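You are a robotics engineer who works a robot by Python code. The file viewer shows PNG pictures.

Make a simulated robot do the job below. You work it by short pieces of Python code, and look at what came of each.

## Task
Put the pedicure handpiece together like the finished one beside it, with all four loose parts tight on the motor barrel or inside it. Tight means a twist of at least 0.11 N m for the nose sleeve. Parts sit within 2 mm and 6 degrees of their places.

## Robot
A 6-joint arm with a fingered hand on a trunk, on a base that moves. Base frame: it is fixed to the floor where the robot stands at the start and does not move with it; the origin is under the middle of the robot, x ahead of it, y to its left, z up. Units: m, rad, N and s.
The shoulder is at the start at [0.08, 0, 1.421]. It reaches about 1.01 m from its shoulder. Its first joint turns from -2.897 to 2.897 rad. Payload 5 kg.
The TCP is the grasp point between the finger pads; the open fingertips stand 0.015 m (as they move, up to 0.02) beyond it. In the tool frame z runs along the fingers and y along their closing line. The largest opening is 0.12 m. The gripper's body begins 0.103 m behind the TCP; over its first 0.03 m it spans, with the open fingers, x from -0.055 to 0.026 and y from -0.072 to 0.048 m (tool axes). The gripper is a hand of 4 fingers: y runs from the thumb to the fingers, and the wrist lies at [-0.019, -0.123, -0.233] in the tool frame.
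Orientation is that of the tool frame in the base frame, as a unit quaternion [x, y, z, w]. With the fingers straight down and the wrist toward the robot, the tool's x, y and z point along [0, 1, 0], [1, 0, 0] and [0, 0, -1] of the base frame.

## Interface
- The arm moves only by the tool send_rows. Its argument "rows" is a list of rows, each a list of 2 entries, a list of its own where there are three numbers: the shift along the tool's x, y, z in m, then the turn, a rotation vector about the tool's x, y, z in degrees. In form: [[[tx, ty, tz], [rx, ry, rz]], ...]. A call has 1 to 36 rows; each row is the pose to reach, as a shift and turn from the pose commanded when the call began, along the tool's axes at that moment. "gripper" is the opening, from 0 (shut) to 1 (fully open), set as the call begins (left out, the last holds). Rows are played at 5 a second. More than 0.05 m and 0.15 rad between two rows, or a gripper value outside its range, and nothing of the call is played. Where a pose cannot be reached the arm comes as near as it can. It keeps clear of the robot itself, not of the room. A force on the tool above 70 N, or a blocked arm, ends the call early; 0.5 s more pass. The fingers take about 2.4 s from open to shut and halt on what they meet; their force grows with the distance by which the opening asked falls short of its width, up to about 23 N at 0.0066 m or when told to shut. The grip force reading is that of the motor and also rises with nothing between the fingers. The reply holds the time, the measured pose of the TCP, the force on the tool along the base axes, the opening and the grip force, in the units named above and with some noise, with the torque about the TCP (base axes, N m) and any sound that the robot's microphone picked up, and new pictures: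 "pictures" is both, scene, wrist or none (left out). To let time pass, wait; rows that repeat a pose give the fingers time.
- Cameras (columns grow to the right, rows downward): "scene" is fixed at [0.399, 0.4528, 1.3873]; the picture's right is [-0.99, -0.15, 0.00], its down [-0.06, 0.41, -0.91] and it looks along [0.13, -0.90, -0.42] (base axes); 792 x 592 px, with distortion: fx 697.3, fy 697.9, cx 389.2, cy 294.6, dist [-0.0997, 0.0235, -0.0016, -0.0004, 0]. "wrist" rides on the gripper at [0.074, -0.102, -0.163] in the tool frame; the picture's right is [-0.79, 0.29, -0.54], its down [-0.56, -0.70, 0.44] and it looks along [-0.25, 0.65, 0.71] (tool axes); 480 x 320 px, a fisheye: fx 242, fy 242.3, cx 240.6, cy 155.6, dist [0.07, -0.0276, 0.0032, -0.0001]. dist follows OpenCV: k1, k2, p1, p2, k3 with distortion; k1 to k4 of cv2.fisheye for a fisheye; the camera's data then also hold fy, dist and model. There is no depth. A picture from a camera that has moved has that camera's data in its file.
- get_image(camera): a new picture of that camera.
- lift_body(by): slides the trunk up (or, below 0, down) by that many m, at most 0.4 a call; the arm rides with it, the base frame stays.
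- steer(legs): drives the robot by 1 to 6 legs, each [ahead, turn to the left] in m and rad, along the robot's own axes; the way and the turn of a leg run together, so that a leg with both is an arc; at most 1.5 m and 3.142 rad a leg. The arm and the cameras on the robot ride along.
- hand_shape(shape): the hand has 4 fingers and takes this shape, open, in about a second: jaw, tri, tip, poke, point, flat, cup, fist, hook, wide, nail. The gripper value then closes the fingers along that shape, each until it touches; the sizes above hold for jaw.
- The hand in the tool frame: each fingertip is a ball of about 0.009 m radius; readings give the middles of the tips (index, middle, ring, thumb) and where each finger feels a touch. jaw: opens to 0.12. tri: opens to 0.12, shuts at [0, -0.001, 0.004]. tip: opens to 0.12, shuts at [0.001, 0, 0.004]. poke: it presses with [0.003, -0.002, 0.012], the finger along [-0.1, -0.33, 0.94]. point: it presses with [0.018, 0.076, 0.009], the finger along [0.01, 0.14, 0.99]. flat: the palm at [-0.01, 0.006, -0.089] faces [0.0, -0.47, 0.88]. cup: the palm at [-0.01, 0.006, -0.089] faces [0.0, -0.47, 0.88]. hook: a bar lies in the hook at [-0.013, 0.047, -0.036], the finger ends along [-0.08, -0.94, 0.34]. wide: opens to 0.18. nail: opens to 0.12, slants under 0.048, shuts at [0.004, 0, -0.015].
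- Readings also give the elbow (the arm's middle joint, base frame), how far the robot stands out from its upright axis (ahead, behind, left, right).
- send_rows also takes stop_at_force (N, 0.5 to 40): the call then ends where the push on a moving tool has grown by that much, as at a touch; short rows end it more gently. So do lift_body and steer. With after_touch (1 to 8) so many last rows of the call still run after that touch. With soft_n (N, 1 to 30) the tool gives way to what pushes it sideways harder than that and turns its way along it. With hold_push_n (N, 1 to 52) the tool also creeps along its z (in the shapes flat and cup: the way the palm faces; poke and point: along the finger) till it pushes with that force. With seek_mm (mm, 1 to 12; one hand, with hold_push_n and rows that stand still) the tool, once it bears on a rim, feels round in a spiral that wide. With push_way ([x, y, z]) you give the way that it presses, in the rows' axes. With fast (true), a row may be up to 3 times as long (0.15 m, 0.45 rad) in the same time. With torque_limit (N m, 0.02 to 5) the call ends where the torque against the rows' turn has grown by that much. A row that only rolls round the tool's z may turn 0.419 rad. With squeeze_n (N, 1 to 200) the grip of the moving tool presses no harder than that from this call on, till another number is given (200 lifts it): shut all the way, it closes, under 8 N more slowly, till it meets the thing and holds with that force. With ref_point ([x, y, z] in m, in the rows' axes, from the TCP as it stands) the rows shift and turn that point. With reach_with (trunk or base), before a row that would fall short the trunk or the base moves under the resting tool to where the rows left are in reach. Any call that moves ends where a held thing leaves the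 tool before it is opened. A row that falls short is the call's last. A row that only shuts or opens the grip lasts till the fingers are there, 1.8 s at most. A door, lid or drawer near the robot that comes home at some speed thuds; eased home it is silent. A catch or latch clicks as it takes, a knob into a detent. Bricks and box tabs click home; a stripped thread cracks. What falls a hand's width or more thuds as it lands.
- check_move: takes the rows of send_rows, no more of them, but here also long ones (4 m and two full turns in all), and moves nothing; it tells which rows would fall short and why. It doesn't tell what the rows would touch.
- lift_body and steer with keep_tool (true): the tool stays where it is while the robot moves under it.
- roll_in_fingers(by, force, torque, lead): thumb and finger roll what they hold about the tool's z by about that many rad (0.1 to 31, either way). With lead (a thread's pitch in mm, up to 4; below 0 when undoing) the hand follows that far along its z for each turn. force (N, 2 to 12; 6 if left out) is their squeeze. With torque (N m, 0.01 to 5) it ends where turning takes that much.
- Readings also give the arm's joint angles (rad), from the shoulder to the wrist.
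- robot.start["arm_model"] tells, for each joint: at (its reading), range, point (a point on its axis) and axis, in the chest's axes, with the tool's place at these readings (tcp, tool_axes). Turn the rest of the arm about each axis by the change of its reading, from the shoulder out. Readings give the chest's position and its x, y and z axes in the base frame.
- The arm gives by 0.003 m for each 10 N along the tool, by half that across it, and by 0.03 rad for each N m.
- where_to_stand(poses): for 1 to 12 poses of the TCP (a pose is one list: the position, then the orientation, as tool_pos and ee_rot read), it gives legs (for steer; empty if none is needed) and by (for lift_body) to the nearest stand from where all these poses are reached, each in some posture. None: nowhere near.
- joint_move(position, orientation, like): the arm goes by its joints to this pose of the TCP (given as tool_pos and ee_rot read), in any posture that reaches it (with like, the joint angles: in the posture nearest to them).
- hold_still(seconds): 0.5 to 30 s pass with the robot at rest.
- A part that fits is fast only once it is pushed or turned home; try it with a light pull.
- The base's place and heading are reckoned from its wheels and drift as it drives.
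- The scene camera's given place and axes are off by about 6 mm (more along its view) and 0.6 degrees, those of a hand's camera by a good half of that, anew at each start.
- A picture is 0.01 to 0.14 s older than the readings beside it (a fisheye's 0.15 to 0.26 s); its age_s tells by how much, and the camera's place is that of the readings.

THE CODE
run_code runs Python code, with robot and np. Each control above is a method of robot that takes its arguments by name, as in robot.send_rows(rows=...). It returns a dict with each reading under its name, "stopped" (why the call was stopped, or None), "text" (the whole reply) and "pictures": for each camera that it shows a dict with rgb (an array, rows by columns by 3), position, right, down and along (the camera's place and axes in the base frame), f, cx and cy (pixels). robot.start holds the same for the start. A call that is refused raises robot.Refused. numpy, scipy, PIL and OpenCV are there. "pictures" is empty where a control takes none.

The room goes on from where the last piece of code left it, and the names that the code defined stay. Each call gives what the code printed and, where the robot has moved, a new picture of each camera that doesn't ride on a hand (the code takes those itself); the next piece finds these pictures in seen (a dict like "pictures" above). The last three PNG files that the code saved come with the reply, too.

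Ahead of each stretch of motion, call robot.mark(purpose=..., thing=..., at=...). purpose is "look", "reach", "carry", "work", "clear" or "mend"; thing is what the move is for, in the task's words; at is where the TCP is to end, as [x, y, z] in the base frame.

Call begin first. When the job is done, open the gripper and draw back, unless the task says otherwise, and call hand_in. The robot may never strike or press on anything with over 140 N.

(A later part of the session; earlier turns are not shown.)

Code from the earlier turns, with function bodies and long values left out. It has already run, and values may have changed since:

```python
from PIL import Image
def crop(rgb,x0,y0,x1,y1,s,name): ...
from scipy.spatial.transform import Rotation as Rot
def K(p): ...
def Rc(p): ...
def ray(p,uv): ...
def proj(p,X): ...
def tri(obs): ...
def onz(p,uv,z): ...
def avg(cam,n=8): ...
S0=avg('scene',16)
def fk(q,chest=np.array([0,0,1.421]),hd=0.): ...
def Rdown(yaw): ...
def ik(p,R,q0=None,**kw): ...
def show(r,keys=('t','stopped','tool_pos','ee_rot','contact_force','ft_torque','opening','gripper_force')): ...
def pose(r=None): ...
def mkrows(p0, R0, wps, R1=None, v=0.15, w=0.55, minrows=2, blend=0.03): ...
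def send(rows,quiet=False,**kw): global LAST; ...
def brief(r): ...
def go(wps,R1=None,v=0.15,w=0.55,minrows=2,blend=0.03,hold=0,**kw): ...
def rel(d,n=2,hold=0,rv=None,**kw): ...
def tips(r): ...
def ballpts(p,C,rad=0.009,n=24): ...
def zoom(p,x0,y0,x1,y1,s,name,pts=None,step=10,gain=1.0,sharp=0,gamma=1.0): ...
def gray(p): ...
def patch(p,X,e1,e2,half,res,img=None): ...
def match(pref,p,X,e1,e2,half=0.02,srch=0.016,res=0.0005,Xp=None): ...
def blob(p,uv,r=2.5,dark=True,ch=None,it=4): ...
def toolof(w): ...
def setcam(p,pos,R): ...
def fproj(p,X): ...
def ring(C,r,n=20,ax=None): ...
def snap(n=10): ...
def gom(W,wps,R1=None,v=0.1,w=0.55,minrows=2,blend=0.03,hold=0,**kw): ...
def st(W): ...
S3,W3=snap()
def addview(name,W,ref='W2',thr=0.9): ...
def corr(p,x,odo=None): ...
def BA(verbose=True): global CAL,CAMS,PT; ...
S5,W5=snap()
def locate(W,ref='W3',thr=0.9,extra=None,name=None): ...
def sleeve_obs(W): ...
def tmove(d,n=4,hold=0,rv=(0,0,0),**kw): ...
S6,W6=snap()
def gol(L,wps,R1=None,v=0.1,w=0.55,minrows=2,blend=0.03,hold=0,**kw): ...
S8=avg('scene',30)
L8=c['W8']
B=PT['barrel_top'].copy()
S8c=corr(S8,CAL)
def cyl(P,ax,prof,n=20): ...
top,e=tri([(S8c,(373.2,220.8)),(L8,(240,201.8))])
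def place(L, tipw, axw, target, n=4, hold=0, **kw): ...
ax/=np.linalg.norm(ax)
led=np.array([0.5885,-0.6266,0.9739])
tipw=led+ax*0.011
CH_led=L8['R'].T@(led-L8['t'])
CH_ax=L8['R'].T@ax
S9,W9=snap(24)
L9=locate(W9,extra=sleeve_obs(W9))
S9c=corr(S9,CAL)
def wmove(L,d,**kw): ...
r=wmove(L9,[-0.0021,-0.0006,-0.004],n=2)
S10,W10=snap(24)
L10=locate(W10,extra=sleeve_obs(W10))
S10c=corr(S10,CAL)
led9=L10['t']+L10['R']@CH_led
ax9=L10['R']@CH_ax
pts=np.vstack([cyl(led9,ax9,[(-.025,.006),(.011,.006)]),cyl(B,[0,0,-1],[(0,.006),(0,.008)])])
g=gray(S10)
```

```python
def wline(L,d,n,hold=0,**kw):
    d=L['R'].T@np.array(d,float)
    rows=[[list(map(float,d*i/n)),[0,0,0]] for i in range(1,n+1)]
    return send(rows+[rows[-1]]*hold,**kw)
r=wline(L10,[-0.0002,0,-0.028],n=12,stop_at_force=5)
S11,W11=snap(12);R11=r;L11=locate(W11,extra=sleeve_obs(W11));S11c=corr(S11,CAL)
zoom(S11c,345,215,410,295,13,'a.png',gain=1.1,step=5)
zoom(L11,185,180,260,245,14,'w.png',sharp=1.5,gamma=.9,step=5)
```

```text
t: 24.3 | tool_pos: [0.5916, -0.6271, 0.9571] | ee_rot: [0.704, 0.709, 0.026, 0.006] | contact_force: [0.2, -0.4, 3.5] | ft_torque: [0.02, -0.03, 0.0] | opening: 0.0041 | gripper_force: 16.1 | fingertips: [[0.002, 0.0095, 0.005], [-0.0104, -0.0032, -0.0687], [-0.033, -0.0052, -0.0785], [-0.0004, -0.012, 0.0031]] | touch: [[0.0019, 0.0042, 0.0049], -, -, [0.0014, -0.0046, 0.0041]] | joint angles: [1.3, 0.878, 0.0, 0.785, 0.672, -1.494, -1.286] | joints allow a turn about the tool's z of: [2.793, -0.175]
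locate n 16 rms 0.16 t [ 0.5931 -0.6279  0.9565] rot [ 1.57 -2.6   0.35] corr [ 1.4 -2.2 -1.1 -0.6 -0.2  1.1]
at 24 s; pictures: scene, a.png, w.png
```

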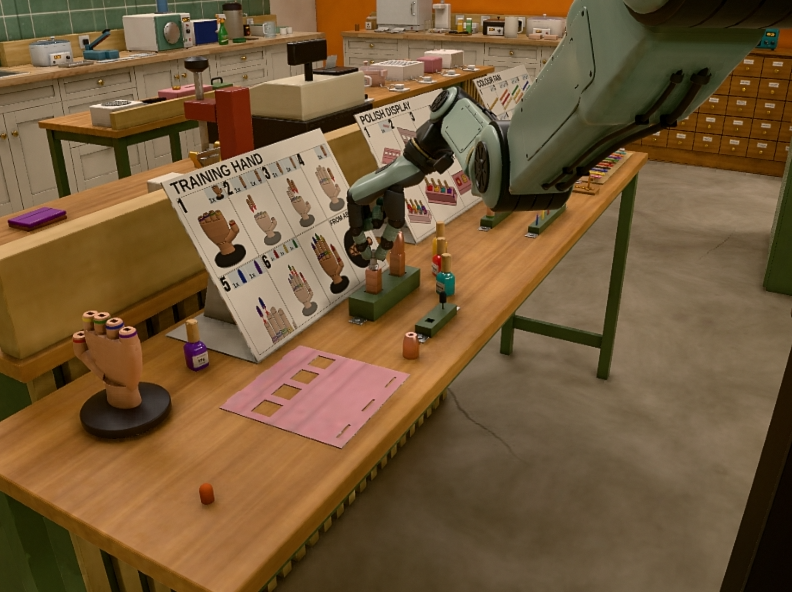

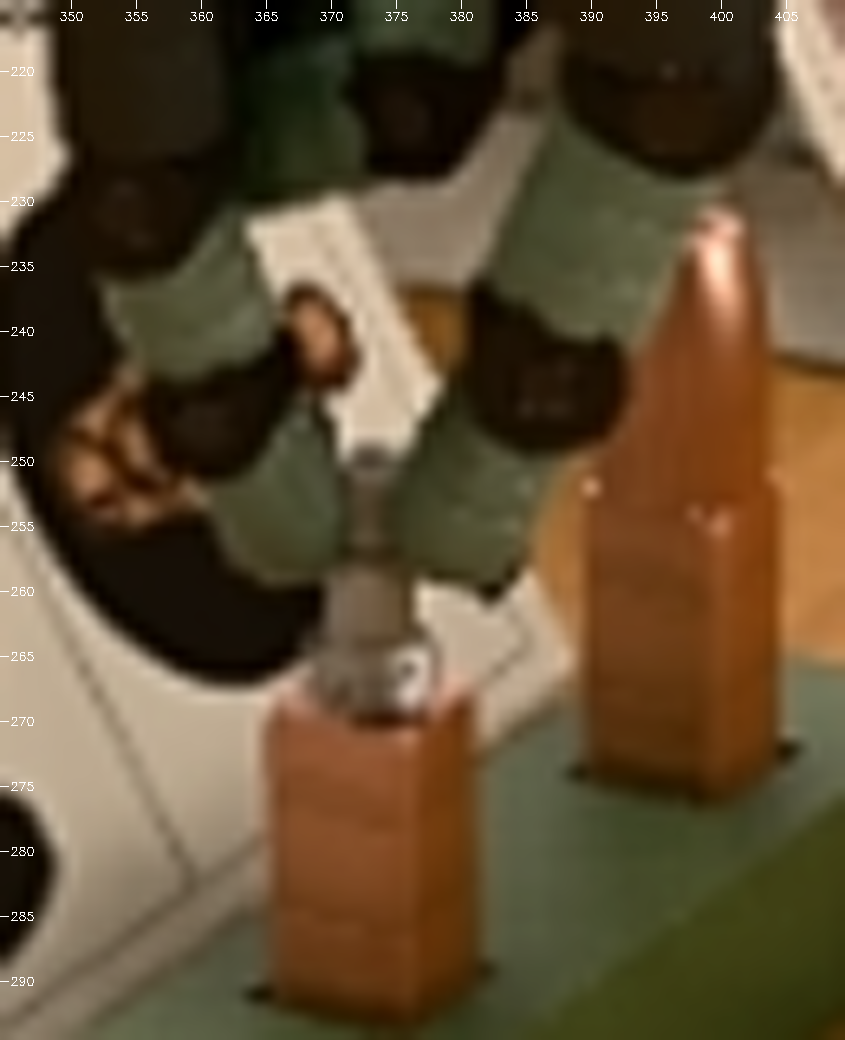

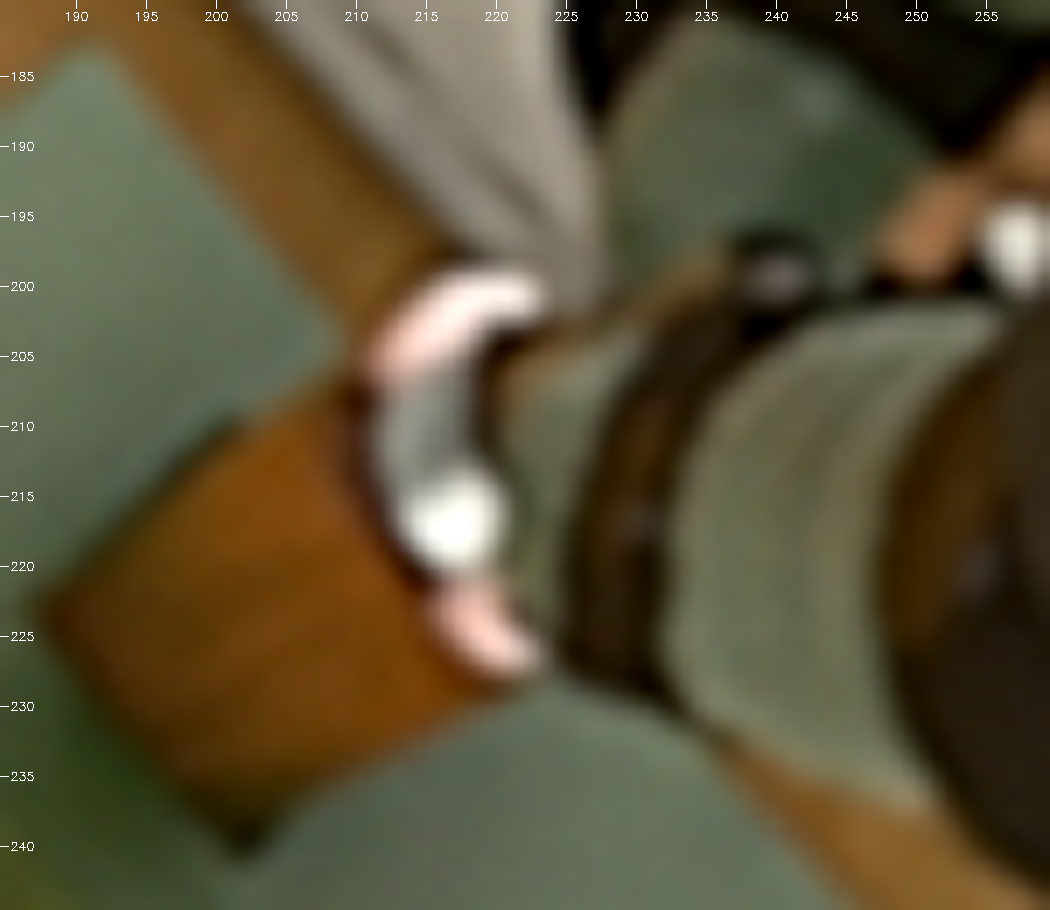

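```python
robot.mark(purpose='work',thing='chuck (spindle): press home in the motor barrel',at=[0.593,-0.627,0.952])
r=wline(L11,[0.0003,0.0004,-0.010],n=10,stop_at_force=15,squeeze_n=22)
S12,W12=snap(12);R12=r;L12=locate(W12,extra=sleeve_obs(W12));S12c=corr(S12,CAL)
zoom(S12c,345,215,410,295,13,'a.png',gain=1.1,step=5)
zoom(L12,185,180,260,245,14,'w.png',sharp=1.5,gamma=.9,step=5)
```

```text
t: 27.1 | tool_pos: [0.594, -0.6278, 0.9573] | ee_rot: [0.704, 0.71, 0.026, 0.01] | contact_force: [0.4, 0.7, 2.2] | ft_torque: [0.01, 0.0, 0.01] | opening: 0.0036 | gripper_force: 22.2 | fingertips: [[0.0032, 0.0091, 0.005], [-0.0104, -0.0032, -0.0687], [-0.033, -0.0052, -0.0785], [-0.0029, -0.0107, 0.0029]] | touch: [[0.0016, 0.0043, 0.0054], -, -, [0.0007, -0.0052, 0.0035]] | joint angles: [1.299, 0.88, 0.0, 0.778, 0.675, -1.485, -1.293] | joints allow a turn about the tool's z of: [2.793, -0.175] | stopped in row 10: the force on the tool changed by as much as was asked; the commanded pose now lies on the row's line, as far along as the tool got
locate n 16 rms 0.17 t [ 0.5953 -0.6294  0.9563] rot [ 1.22 -2.98  0.37] corr [ 2.6 -1.6 -1.3  1.4 -0.3  0.1]
at 27 s; pictures: scene, a.png, w.png
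```

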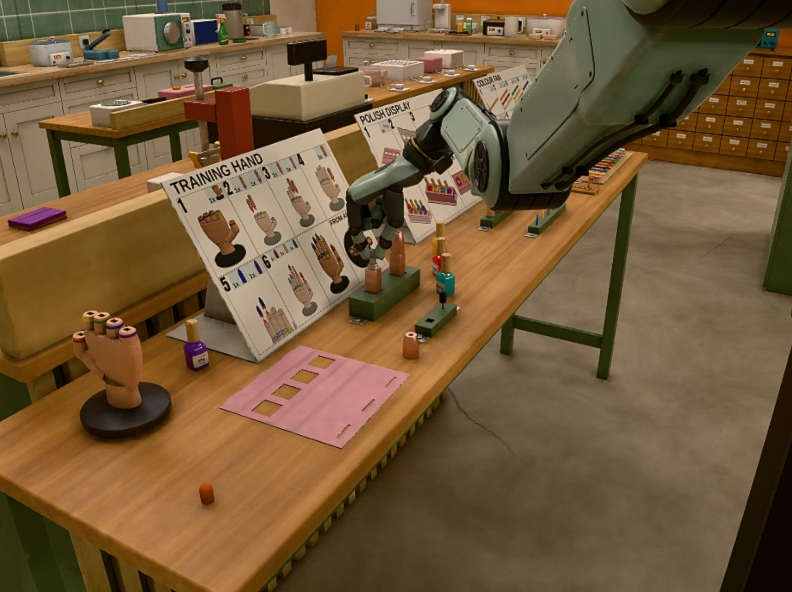

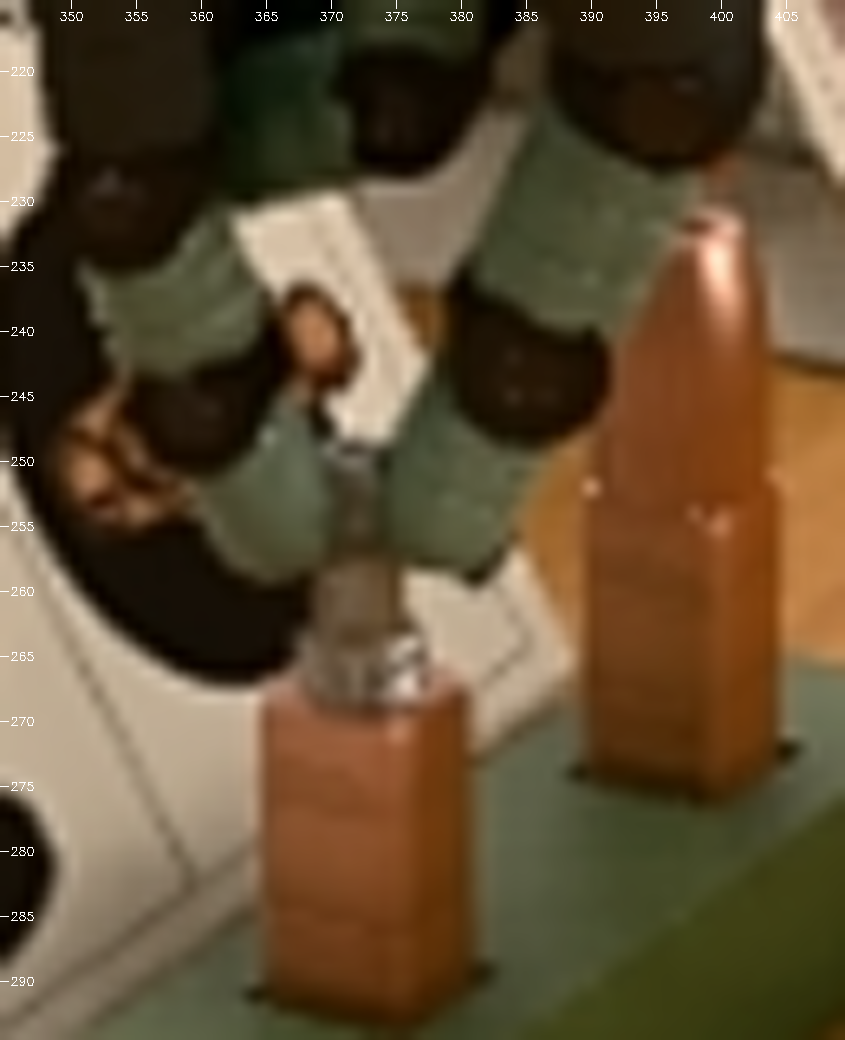

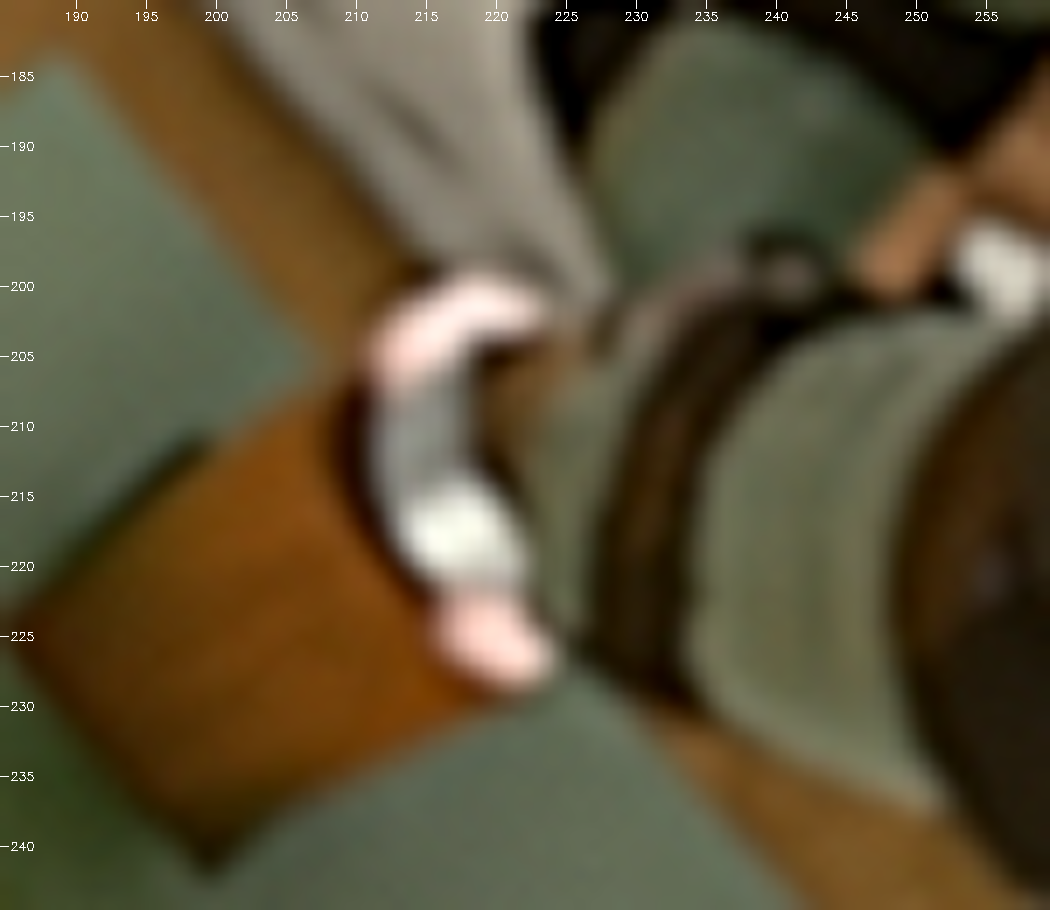

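```python
robot.mark(purpose='work',thing='chuck (spindle): light pull to check the fit',at=[0.594,-0.627,0.961])
r=wline(L12,[-0.001,0.0015,0.005],n=3,hold=2,stop_at_force=4)
S13,W13=snap(16);R13=r;L13=locate(W13,extra=sleeve_obs(W13));S13c=corr(S13,CAL)
def sbs(ps,box,s,name,**kw):
    ims=[]
    for p in ps: zoom(p,*box,s,'tmp.png',**kw);ims.append(np.array(Image.open('tmp.png')))
    import os;os.remove('tmp.png');Image.fromarray(np.hstack(ims)).save(name)
sbs([S10,S12,S13],(355,230,392,298),14,'a.png',gain=1.3,step=5)
zoom(L8,235,250,300,300,16,'w.png',sharp=1.5,gamma=.8,step=5)
```

```text
t: 28.2 | tool_pos: [0.5927, -0.6259, 0.9586] | ee_rot: [0.704, 0.71, 0.03, 0.006] | contact_force: [0.6, -0.1, 0.5] | mean force: [0.2, 0.15, -0.18] | ft_torque: [0.01, -0.02, -0.01] | opening: 0.0036 | gripper_force: 21.7 | fingertips: [[0.0032, 0.0091, 0.005], [-0.0104, -0.0032, -0.0687], [-0.033, -0.0052, -0.0785], [-0.0029, -0.0107, 0.0029]] | touch: [[0.0016, 0.0045, 0.0042], -, -, [0.0002, -0.0044, 0.0027]] | joint angles: [1.3, 0.873, 0.0, 0.803, 0.677, -1.504, -1.279] | joints allow a turn about the tool's z of: [2.793, -0.175]
locate n 17 rms 0.18 t [ 0.5932 -0.6256  0.9585] rot [ 1.73 -2.86  0.4 ] corr [ 1.6 -0.  -1.7  0.9  0.7  2.4]
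at 28 s; pictures: scene, a.png, w.png
```

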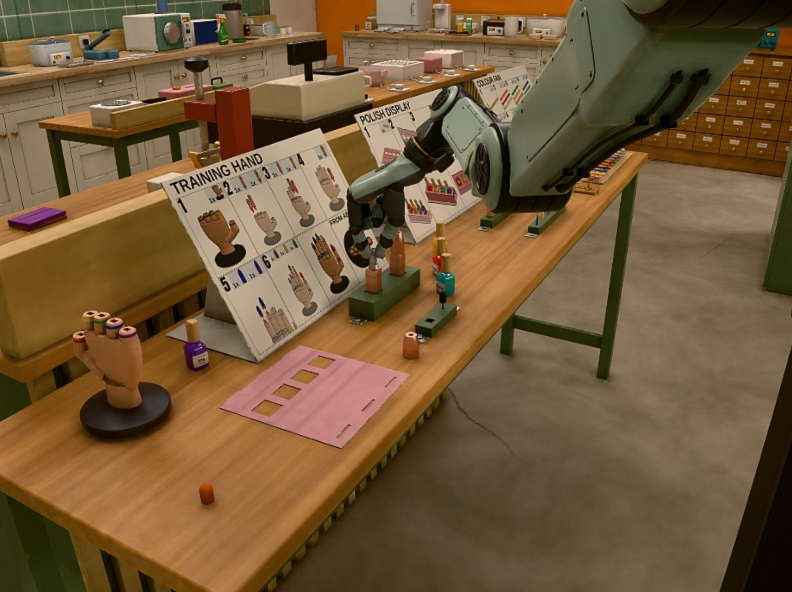

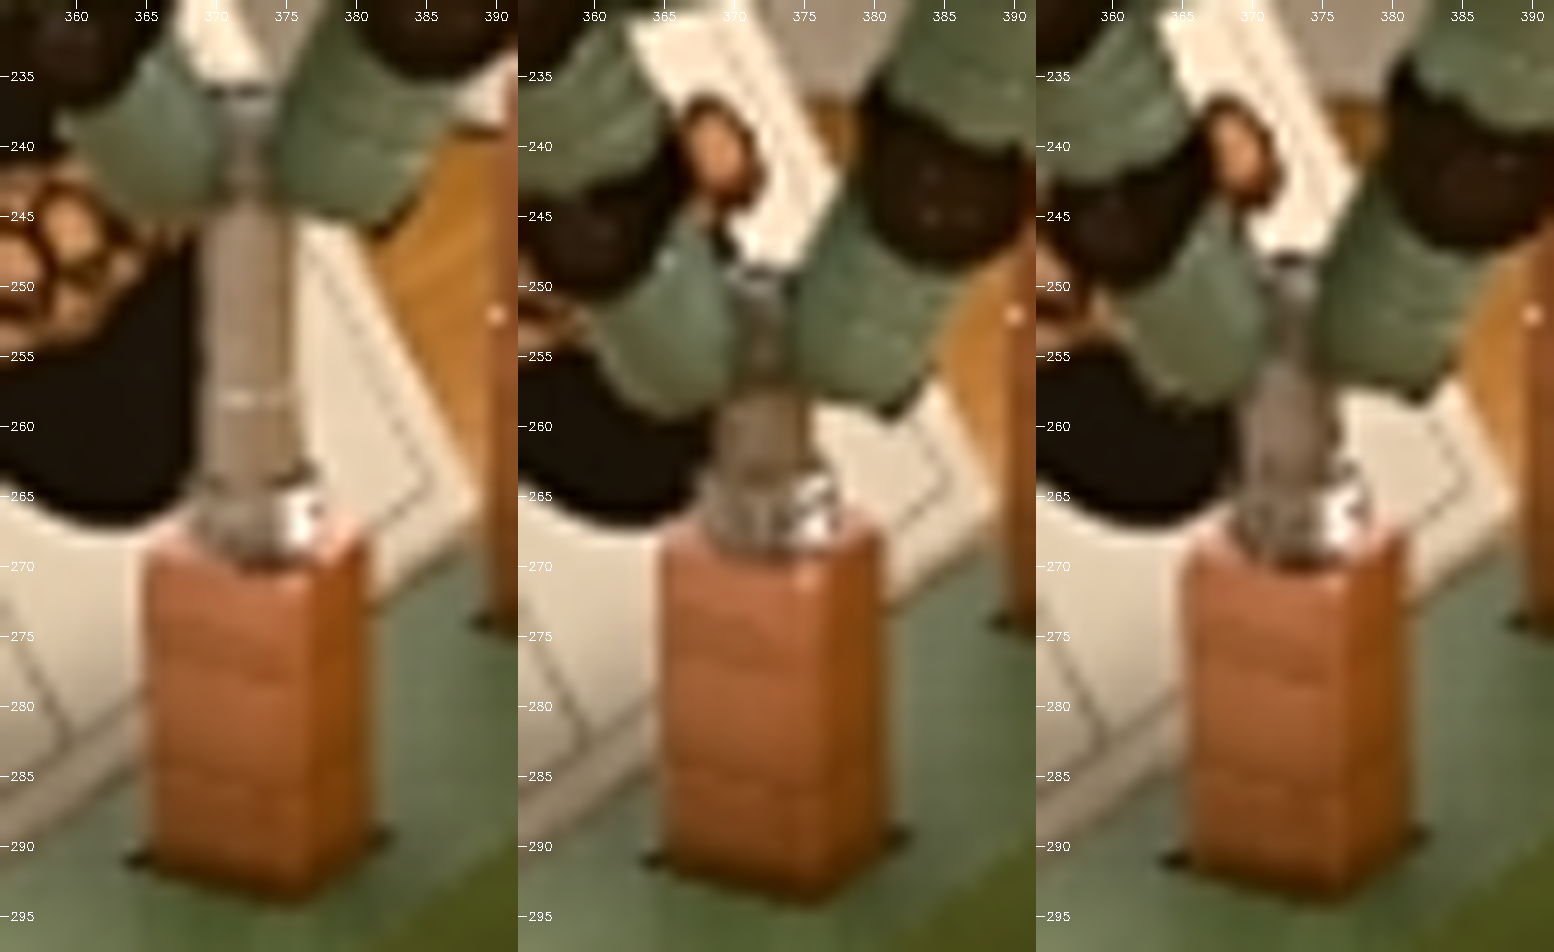

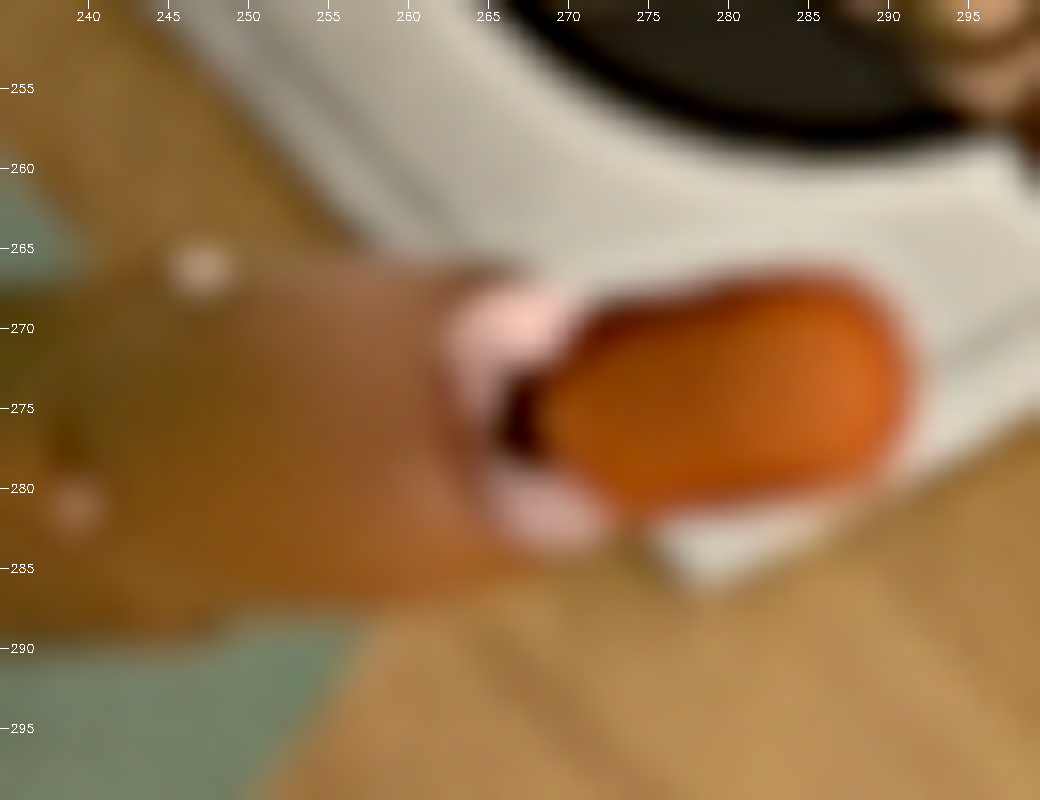

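```python
def edges(S,v,ul,ur):
    g=gray(S)[v]
    # left: dark -> chuck ; right: chuck -> white
    out=[]
    for u0 in(ul,ur):
        d=np.diff(g[u0-2:u0+3]);d=np.clip(d,0,None);out.append(u0-1.5+(d*np.arange(4)).sum()/d.sum())
    return out
for nm,S,ul,ur in(('S9',S9,368,375),('S10',S10,369,376)):
    print(nm)
    for v in range(243,263):
        e=edges(S,v,ul,ur);print(v,np.round(e,2),round(e[1]-e[0],2),gray(S)[v,ul-2:ur+3].astype(int))
sbs([S5,S6,S3],(420,292,440,326),22,'a.png',gain=1.3,step=5,sharp=.8)
zoom(W3,205,190,255,230,20,'w.png',sharp=2,gamma=.7,step=5)
```

```text
S9
243 [367.55 374.74] 7.19 [ 62  85  69  82  88  91  84  76  67 132 152 123]
244 [366.81 375.  ] 8.19 [ 47  90  90  88  93  92  87  83  72 130 183 185]
245 [366.93 375.05] 8.13 [ 42  79  93  90  93  91  87  86  75 127 175 180]
246 [367.02 375.04] 8.02 [ 42  73  89  93  94  91  87  85  76 134 157 171]
247 [367.85 374.68] 6.83 [ 34  47  61  96  93  89  85  86  91 148 168 168]
248 [367.99 374.77] 6.78 [ 18  17  57  95  81  75  79  84  89 145 174 149]
249 [368.01 374.85] 6.84 [ 14  14  53  93  91  87  86  88  89 143 174 162]
250 [368.01 374.81] 6.81 [ 16  15  55  96  92  88  86  89  91 144 172 168]
251 [368.02 374.79] 6.77 [ 16  15  56 101  95  91  86  89  92 144 171 169]
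252 [368.01 374.78] 6.77 [ 17  15  56  99  97  92  89  91  95 144 170 168]
253 [368.01 374.83] 6.83 [ 17  15  56  98  97  92  90  94  96 142 169 166]
254 [367.99 374.96] 6.97 [ 17  15  60 104  96  91  86  91  87 130 167 165]
255 [367.92 374.91] 6.99 [ 16  18  77 125 100  90  87 101 109 130 164 164]
256 [367.95 375.  ] 7.05 [ 15  16  63 104  94  89  86  90  88 127 163 164]
257 [367.96 374.98] 7.02 [ 16  16  63 103  93  89  87  90  90 128 163 163]
258 [367.96 374.94] 6.98 [ 16  16  63 103  92  87  85  90  91 130 163 163]
259 [367.96 374.95] 6.99 [ 15  16  63 105  95  86  84  89  90 130 165 164]
260 [367.96 374.95] 6.99 [ 16  16  63 103  96  90  84  89  90 131 165 166]
261 [368.25 374.39] 6.13 [ 16  14  40  79  87  83  80  90 115 154 170 167]
262 [369.01 373.77] 4.77 [ 16  13  13  42  72  57  60  93 159 184 178 163]
S10
243 [370.5 376. ] 5.5 [65 64 56 42 54 68 61 47 48 60 63 67]
244 [370.5  375.95] 5.45 [59 57 52 50 59 83 68 51 52 58 60 62]
245 [370.09 375.5 ] 5.41 [ 63  63  65  73  92 104  91  75  69  95  90  64]
246 [369.47 375.96] 6.49 [ 65  44  61  91 106 109 101  91  79 128 169 157]
247 [369.12 376.06] 6.93 [ 46  17  62  96 107 107 103  96  83 129 167 173]
248 [369.05 376.11] 7.06 [ 16  14  65  99 108 106 101  95  86 139 147 168]
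249 [369.05 375.79] 6.73 [ 14  15  64  99 108 106 102  98  89 141 162 156]
250 [369.16 375.77] 6.61 [ 16  15  56  97 107 106 100  93  86 147 170 148]
251 [369.12 375.74] 6.61 [ 16  15  54  97 103 105  99  94  86 151 171 161]
252 [369.11 375.73] 6.63 [ 16  15  55  99 104 105 100  99  89 151 170 168]
253 [369.03 375.74] 6.71 [ 16  16  61 102 105 104 100  99  91 151 170 168]
254 [369.12 375.74] 6.62 [ 16  15  58 103 110 109 100  98  92 150 168 166]
255 [369.28 375.74] 6.46 [ 16  14  47 101 112 108 102 100  95 150 167 165]
256 [369.23 375.74] 6.51 [ 15  13  48 101 110 106 102  99  96 149 166 164]
257 [369.06 375.67] 6.61 [ 15  15  62 105 110 106 101 101 110 146 166 165]
258 [369.19 376.1 ] 6.91 [ 14  16  70 112 133 134 111 117 113 134 165 165]
259 [368.91 376.01] 7.1 [ 14  16  70 104 107 106  97  98  94 130 167 166]
260 [368.87 376.1 ] 7.23 [ 14  16  69 105 104 101  97  98  94 124 169 168]
261 [368.86 376.29] 7.42 [ 14  16  70 105 105 100  97  99  94 110 169 167]
262 [368.93 376.51] 7.58 [ 14  15  68 103 106 101  97  97  95 102 161 169]
at 28 s; pictures: a.png, w.png
```

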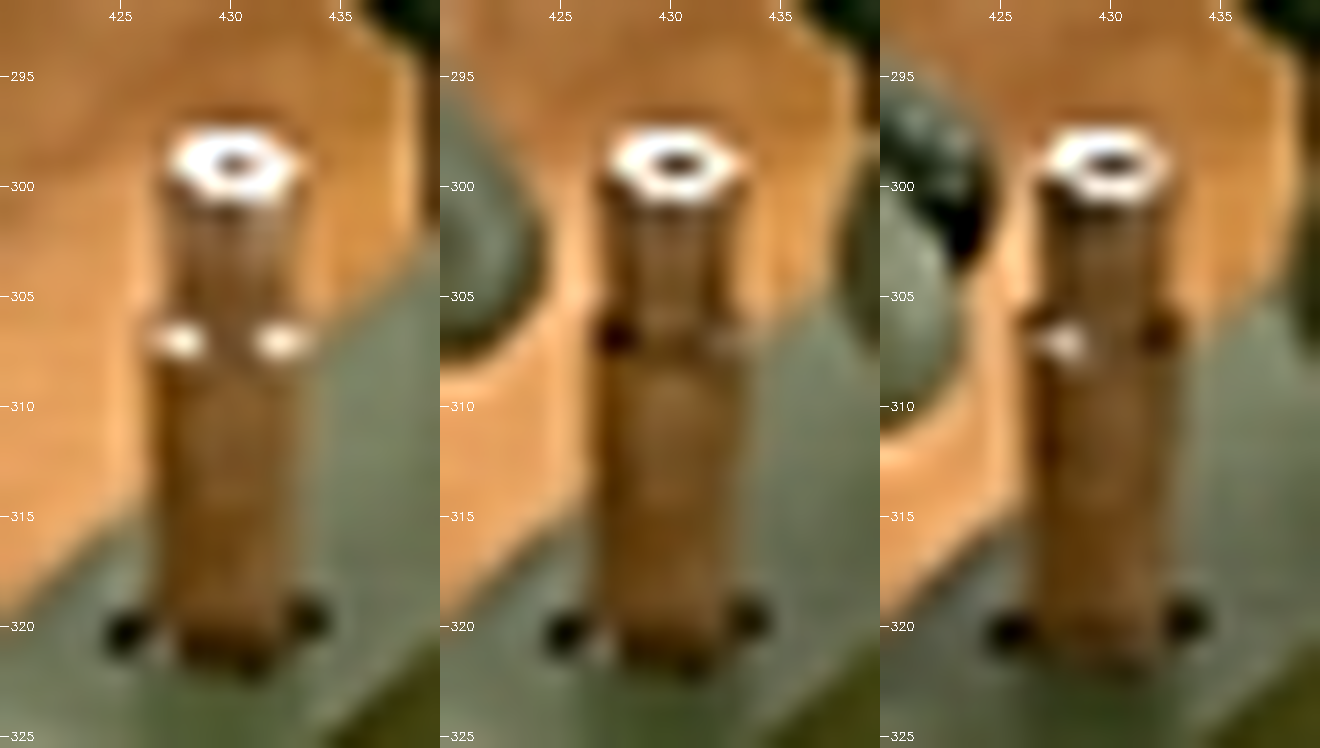

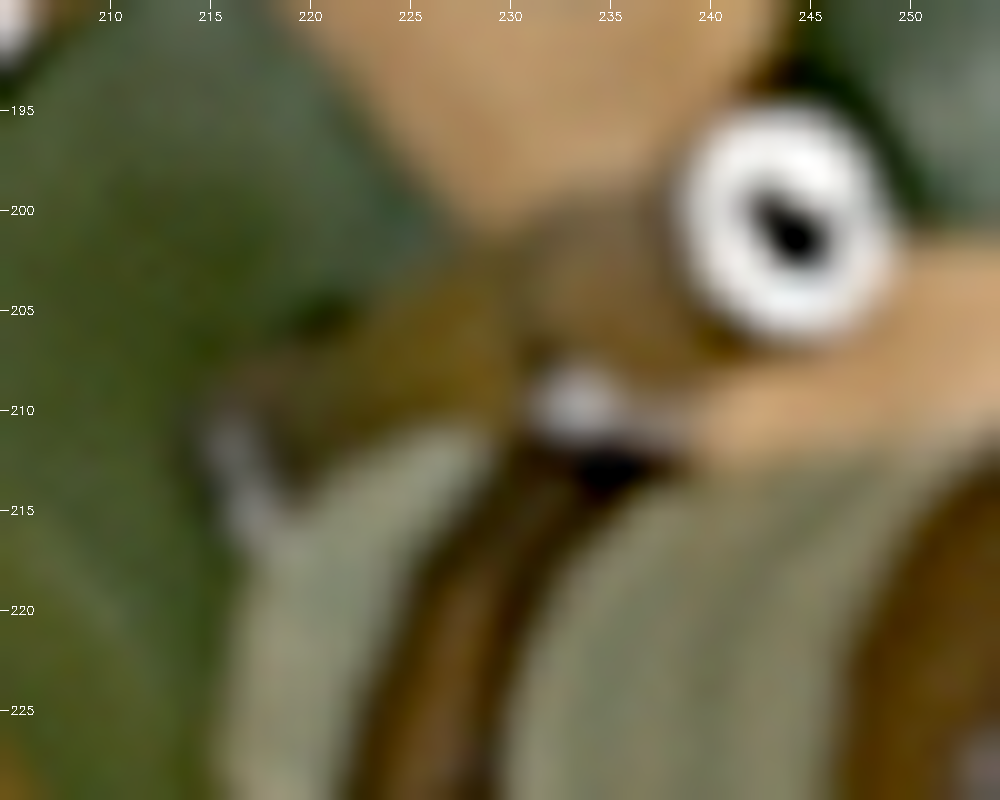

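```python
robot.mark(purpose='work',thing='chuck (spindle): seat firmly in the motor barrel',at=[0.593,-0.626,0.956])
Rt=L13['R'].T
wig=[(0,0),(0,0),(0,0),(0.0015,0),(-0.0015,0),(0,0.0015),(0,-0.0015),(0,0),(0,0),(0,0)]
rows=[[list(map(float,Rt@np.array([a,b,0]))),[0,0,0]] for a,b in wig]
r=send(rows,hold_push_n=26,push_way=list(map(float,Rt@np.array([0,0,-1.]))))
S14,W14=snap(12);R14=r;L14=locate(W14,extra=sleeve_obs(W14))
sbs([S12,S13,S14],(355,230,392,298),14,'a.png',gain=1.3,step=5)
```

```text
t: 30.4 | tool_pos: [0.5938, -0.6271, 0.9558] | ee_rot: [0.704, 0.709, 0.029, 0.013] | contact_force: [-2.0, 3.6, 24.5] | mean force: [-1.33, 2.91, 25.88] | ft_torque: [0.04, 0.02, -0.03] | opening: 0.0038 | gripper_force: 22.3 | fingertips: [[0.0032, 0.0091, 0.005], [-0.0104, -0.0032, -0.0687], [-0.033, -0.0052, -0.0785], [-0.0029, -0.0107, 0.0029]] | touch: [[0.0016, 0.0038, 0.0057], -, -, [-0.0006, -0.0058, 0.0042]] | joint angles: [1.302, 0.883, 0.0, 0.761, 0.684, -1.475, -1.304] | joints allow a turn about the tool's z of: [2.793, -0.175]
locate n 16 rms 0.17 t [ 0.5936 -0.6272  0.9549] rot [ 1.18 -3.38  0.4 ] corr [ 2.6 -0.  -1.7 -0.9 -0.3  2.6]
at 30 s; pictures: scene, a.png
```

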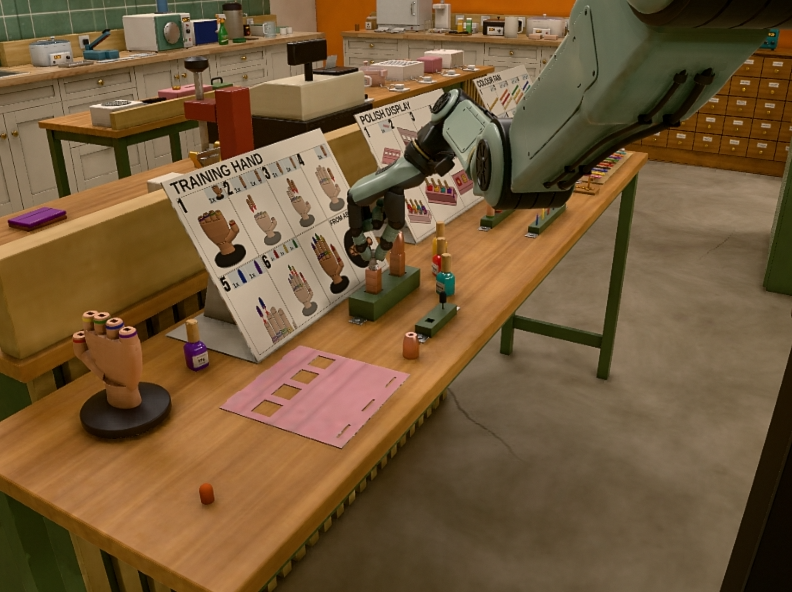

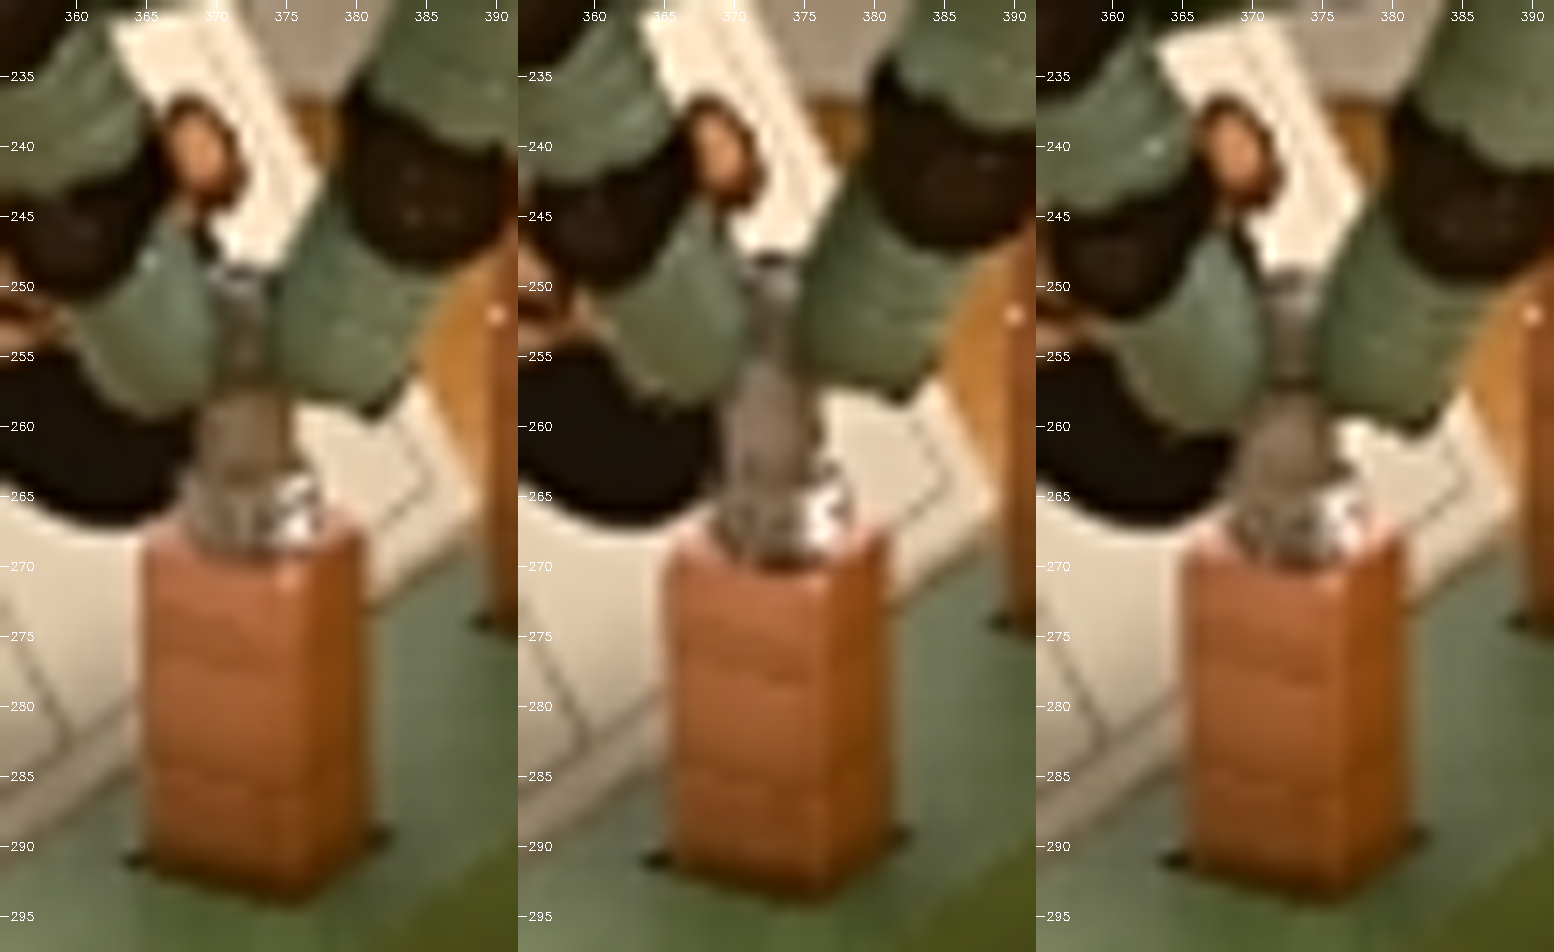

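```python
robot.mark(purpose='clear',thing='chuck (spindle)',at=[0.593,-0.626,0.99])
r=wline(L14,[0,0,0.008],n=2)
```

```text
t: 31.0 | tool_pos: [0.5938, -0.627, 0.9562] | ee_rot: [0.704, 0.709, 0.029, 0.01] | contact_force: [-1.3, 0.2, 14.2] | ft_torque: [0.04, -0.04, -0.04] | opening: 0.0037 | gripper_force: 22.3 | fingertips: [[0.0032, 0.0091, 0.005], [-0.0104, -0.0032, -0.0687], [-0.033, -0.0052, -0.0785], [-0.0029, -0.0107, 0.0029]] | touch: [[0.0025, 0.0034, 0.0061], -, -, [-0.0013, -0.0058, 0.0047]] | joint angles: [1.3, 0.878, 0.0, 0.777, 0.681, -1.484, -1.295] | joints allow a turn about the tool's z of: [2.793, -0.175]
at 31 s; pictures: scene
```

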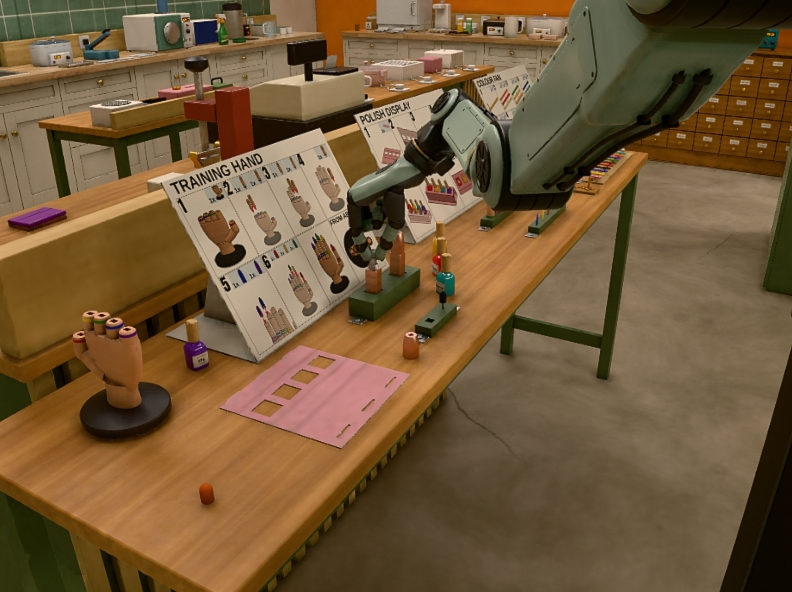

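```python
r=wline(L14,[0,0,0.010],n=2)
assert r['contact_force'][2]<6
SL=PT['sleeve_top'].copy();ZT=0.8486
p0=np.array([0.5935,-0.6265,0.9555]);R0=pose()[1]
R0=L13['R']
rows=[[[0,0,0],[0,0,0]]]+mkrows(p0,R0,[[p0[0],p0[1],1.005],[SL[0],SL[1]-0.0007,0.97],[SL[0],SL[1]-0.0007,0.912]],Rdown(0),v=0.17,blend=0.04)
robot.mark(purpose='reach',thing='nose sleeve',at=[SL[0],SL[1],0.8675])
r=send(rows,gripper=0.34)
S15,W15=snap(16);R15=r;L15=locate(W15,extra=sleeve_obs(W15));S15c=corr(S15,CAL)
zoom(S15,350,225,440,365,8,'a.png',gain=1.2,sharp=.5)
zoom(L15,0,0,480,320,3,'w.png',step=20,sharp=1)
```

```text
t: 31.9 | tool_pos: [0.5919, -0.6235, 0.9571] | ee_rot: [0.703, 0.71, 0.029, 0.006] | contact_force: [0.1, 0.6, 0.9] | ft_torque: [-0.02, -0.03, -0.02] | opening: 0.0039 | gripper_force: 21.7 | fingertips: [[0.0032, 0.0091, 0.005], [-0.0104, -0.0032, -0.0687], [-0.033, -0.0052, -0.0785], [-0.003, -0.011, 0.0039]] | touch: [[0.001, 0.0037, 0.0046], -, -, [-0.0016, -0.0053, 0.003]] | joint angles: [1.302, 0.869, 0.0, 0.801, 0.677, -1.501, -1.283] | joints allow a turn about the tool's z of: [2.793, -0.175]
t: 36.3 | tool_pos: [0.5099, -0.4691, 0.9112] | ee_rot: [0.709, 0.705, 0.0, 0.0] | contact_force: [0.5, 0.4, -0.2] | ft_torque: [-0.04, -0.02, 0.0] | opening: 0.0407 | gripper_force: 0.1 | fingertips: [[0.0005, 0.0297, 0.0045], [-0.0113, -0.0056, -0.0562], [-0.0331, -0.0078, -0.0654], [0.0002, -0.0296, 0.0036]] | joint angles: [1.349, 0.34, 0.0, 1.627, 0.637, -1.751, -1.148] | joints allow a turn about the tool's z of: [2.618, -0.524]
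locate n 21 rms 3.38 t [ 0.5096 -0.4681  0.9119] rot [-0.15  0.1  -0.53] corr [ 0.9  1.4 -0.9 -0.9  2.6  1.1]
at 36 s; pictures: scene, a.png, w.png
```

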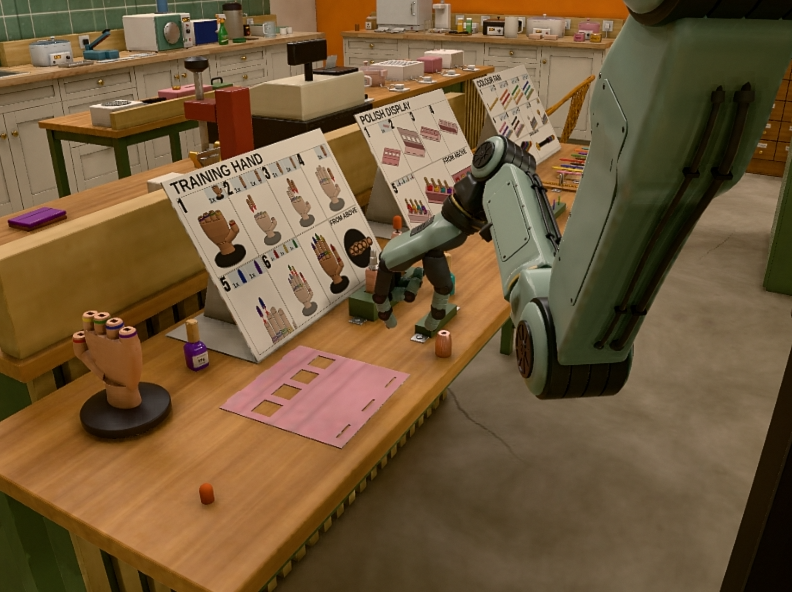

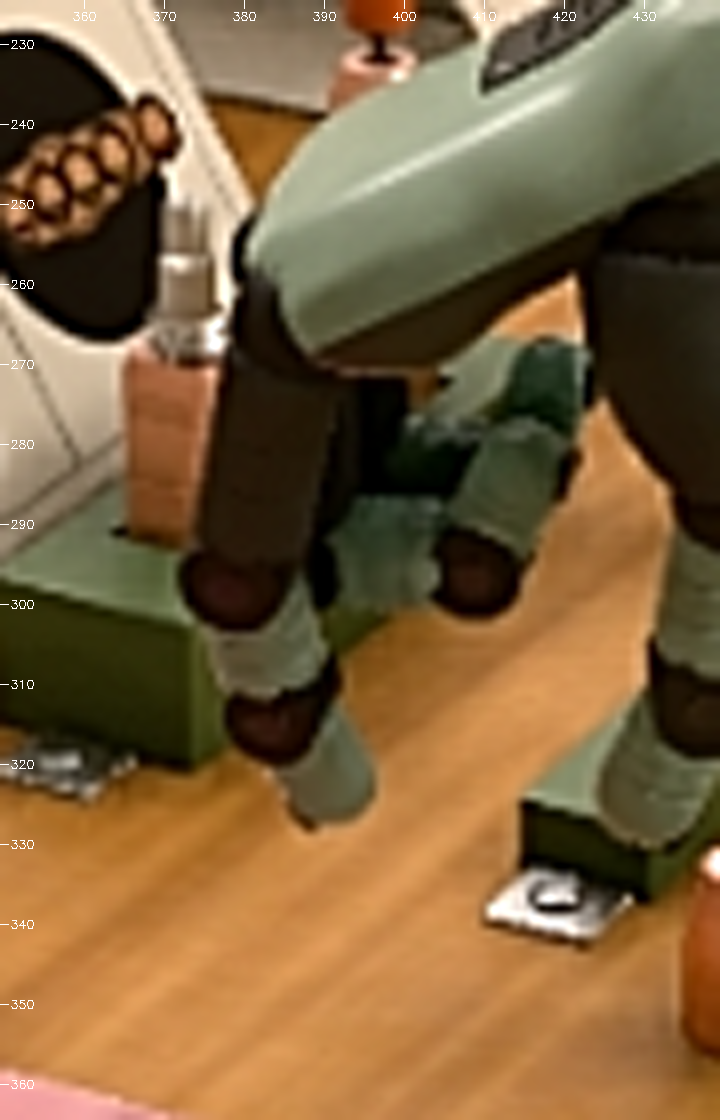

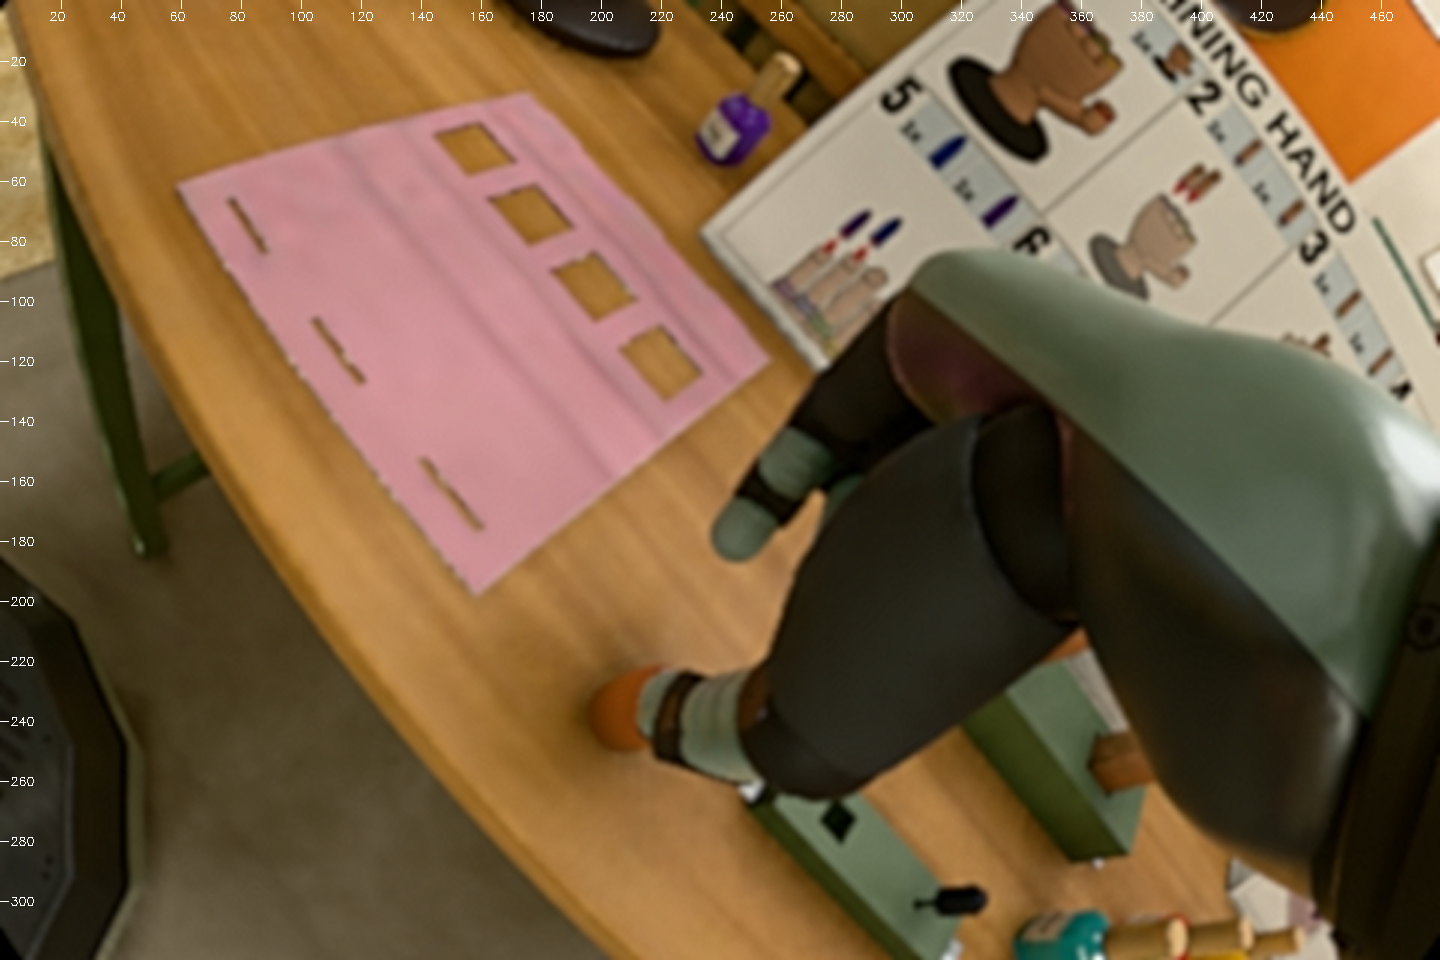

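```python
print(r['text'])
S15,W15=snap(20);L15=locate(W15);S15c=corr(S15,CAL)
u=blob(S15,(443.5,333),2);print(u)
SL2=onz(S15c,u,SL[2]);print(SL2,SL2-SL)
prof=[(0,.0085),(.0368,.012)]
pts=cyl(SL2,[0,0,-1],prof,n=28)
zoom(S15c,415,305,470,365,16,'a.png',gain=1.2,step=5,pts=fproj(S15c,pts))
zoom(L15,185,205,255,265,14,'w.png',sharp=1,step=5,pts=fproj(L15,pts))
dd=np.abs(S15['rgb'].astype(float)/S15['rgb'][400:,:300].mean()-S0['rgb'].astype(float)/S0['rgb'][400:,:300].mean()).sum(2)
Image.fromarray(np.clip(dd*200,0,255).astype(np.uint8)).resize((1188,888)).save('b.png')
```

```text
t: 36.3
tool_pos: [0.5099, -0.4691, 0.9112]
ee_rot: [0.709, 0.705, 0.0, 0.0]
contact_force: [0.5, 0.4, -0.2]
ft_torque: [-0.04, -0.02, 0.0]
opening: 0.0407
gripper_force: 0.1
shape: tip
fingertips: [[0.0005, 0.0297, 0.0045], [-0.0113, -0.0056, -0.0562], [-0.0331, -0.0078, -0.0654], [0.0002, -0.0296, 0.0036]]
joint angles: [1.349, 0.34, 0.0, 1.627, 0.637, -1.751, -1.148]
elbow: [0.3113, -0.1665, 1.0495]
joints allow a turn about the tool's z of: [2.618, -0.524]
trunk travel left (down, up): [-0.7, 0.14]
robot x, y, heading: [0.1914, -0.0027, 0.003]
stands out: [0.373, 0.296, 0.338, 0.541]
chest position: [0.1941, -0.0001, 1.4213]
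chest axes: [[1.0, 0.0061, 0.0], [-0.0061, 1.0, 0.0002], [0.0, -0.0002, 1.0]]
locate n 20 rms 0.23 t [ 0.5095 -0.468   0.9114] rot [-0.15 -0.02 -0.55] corr [ 0.8  1.5 -1.4 -0.9  0.6  0.7]
[443.6598 332.5139]
[ 0.4592 -0.4832  0.8854] [-0.05  -0.012  0.   ]
at 36 s; pictures: a.png, w.png, b.png
```

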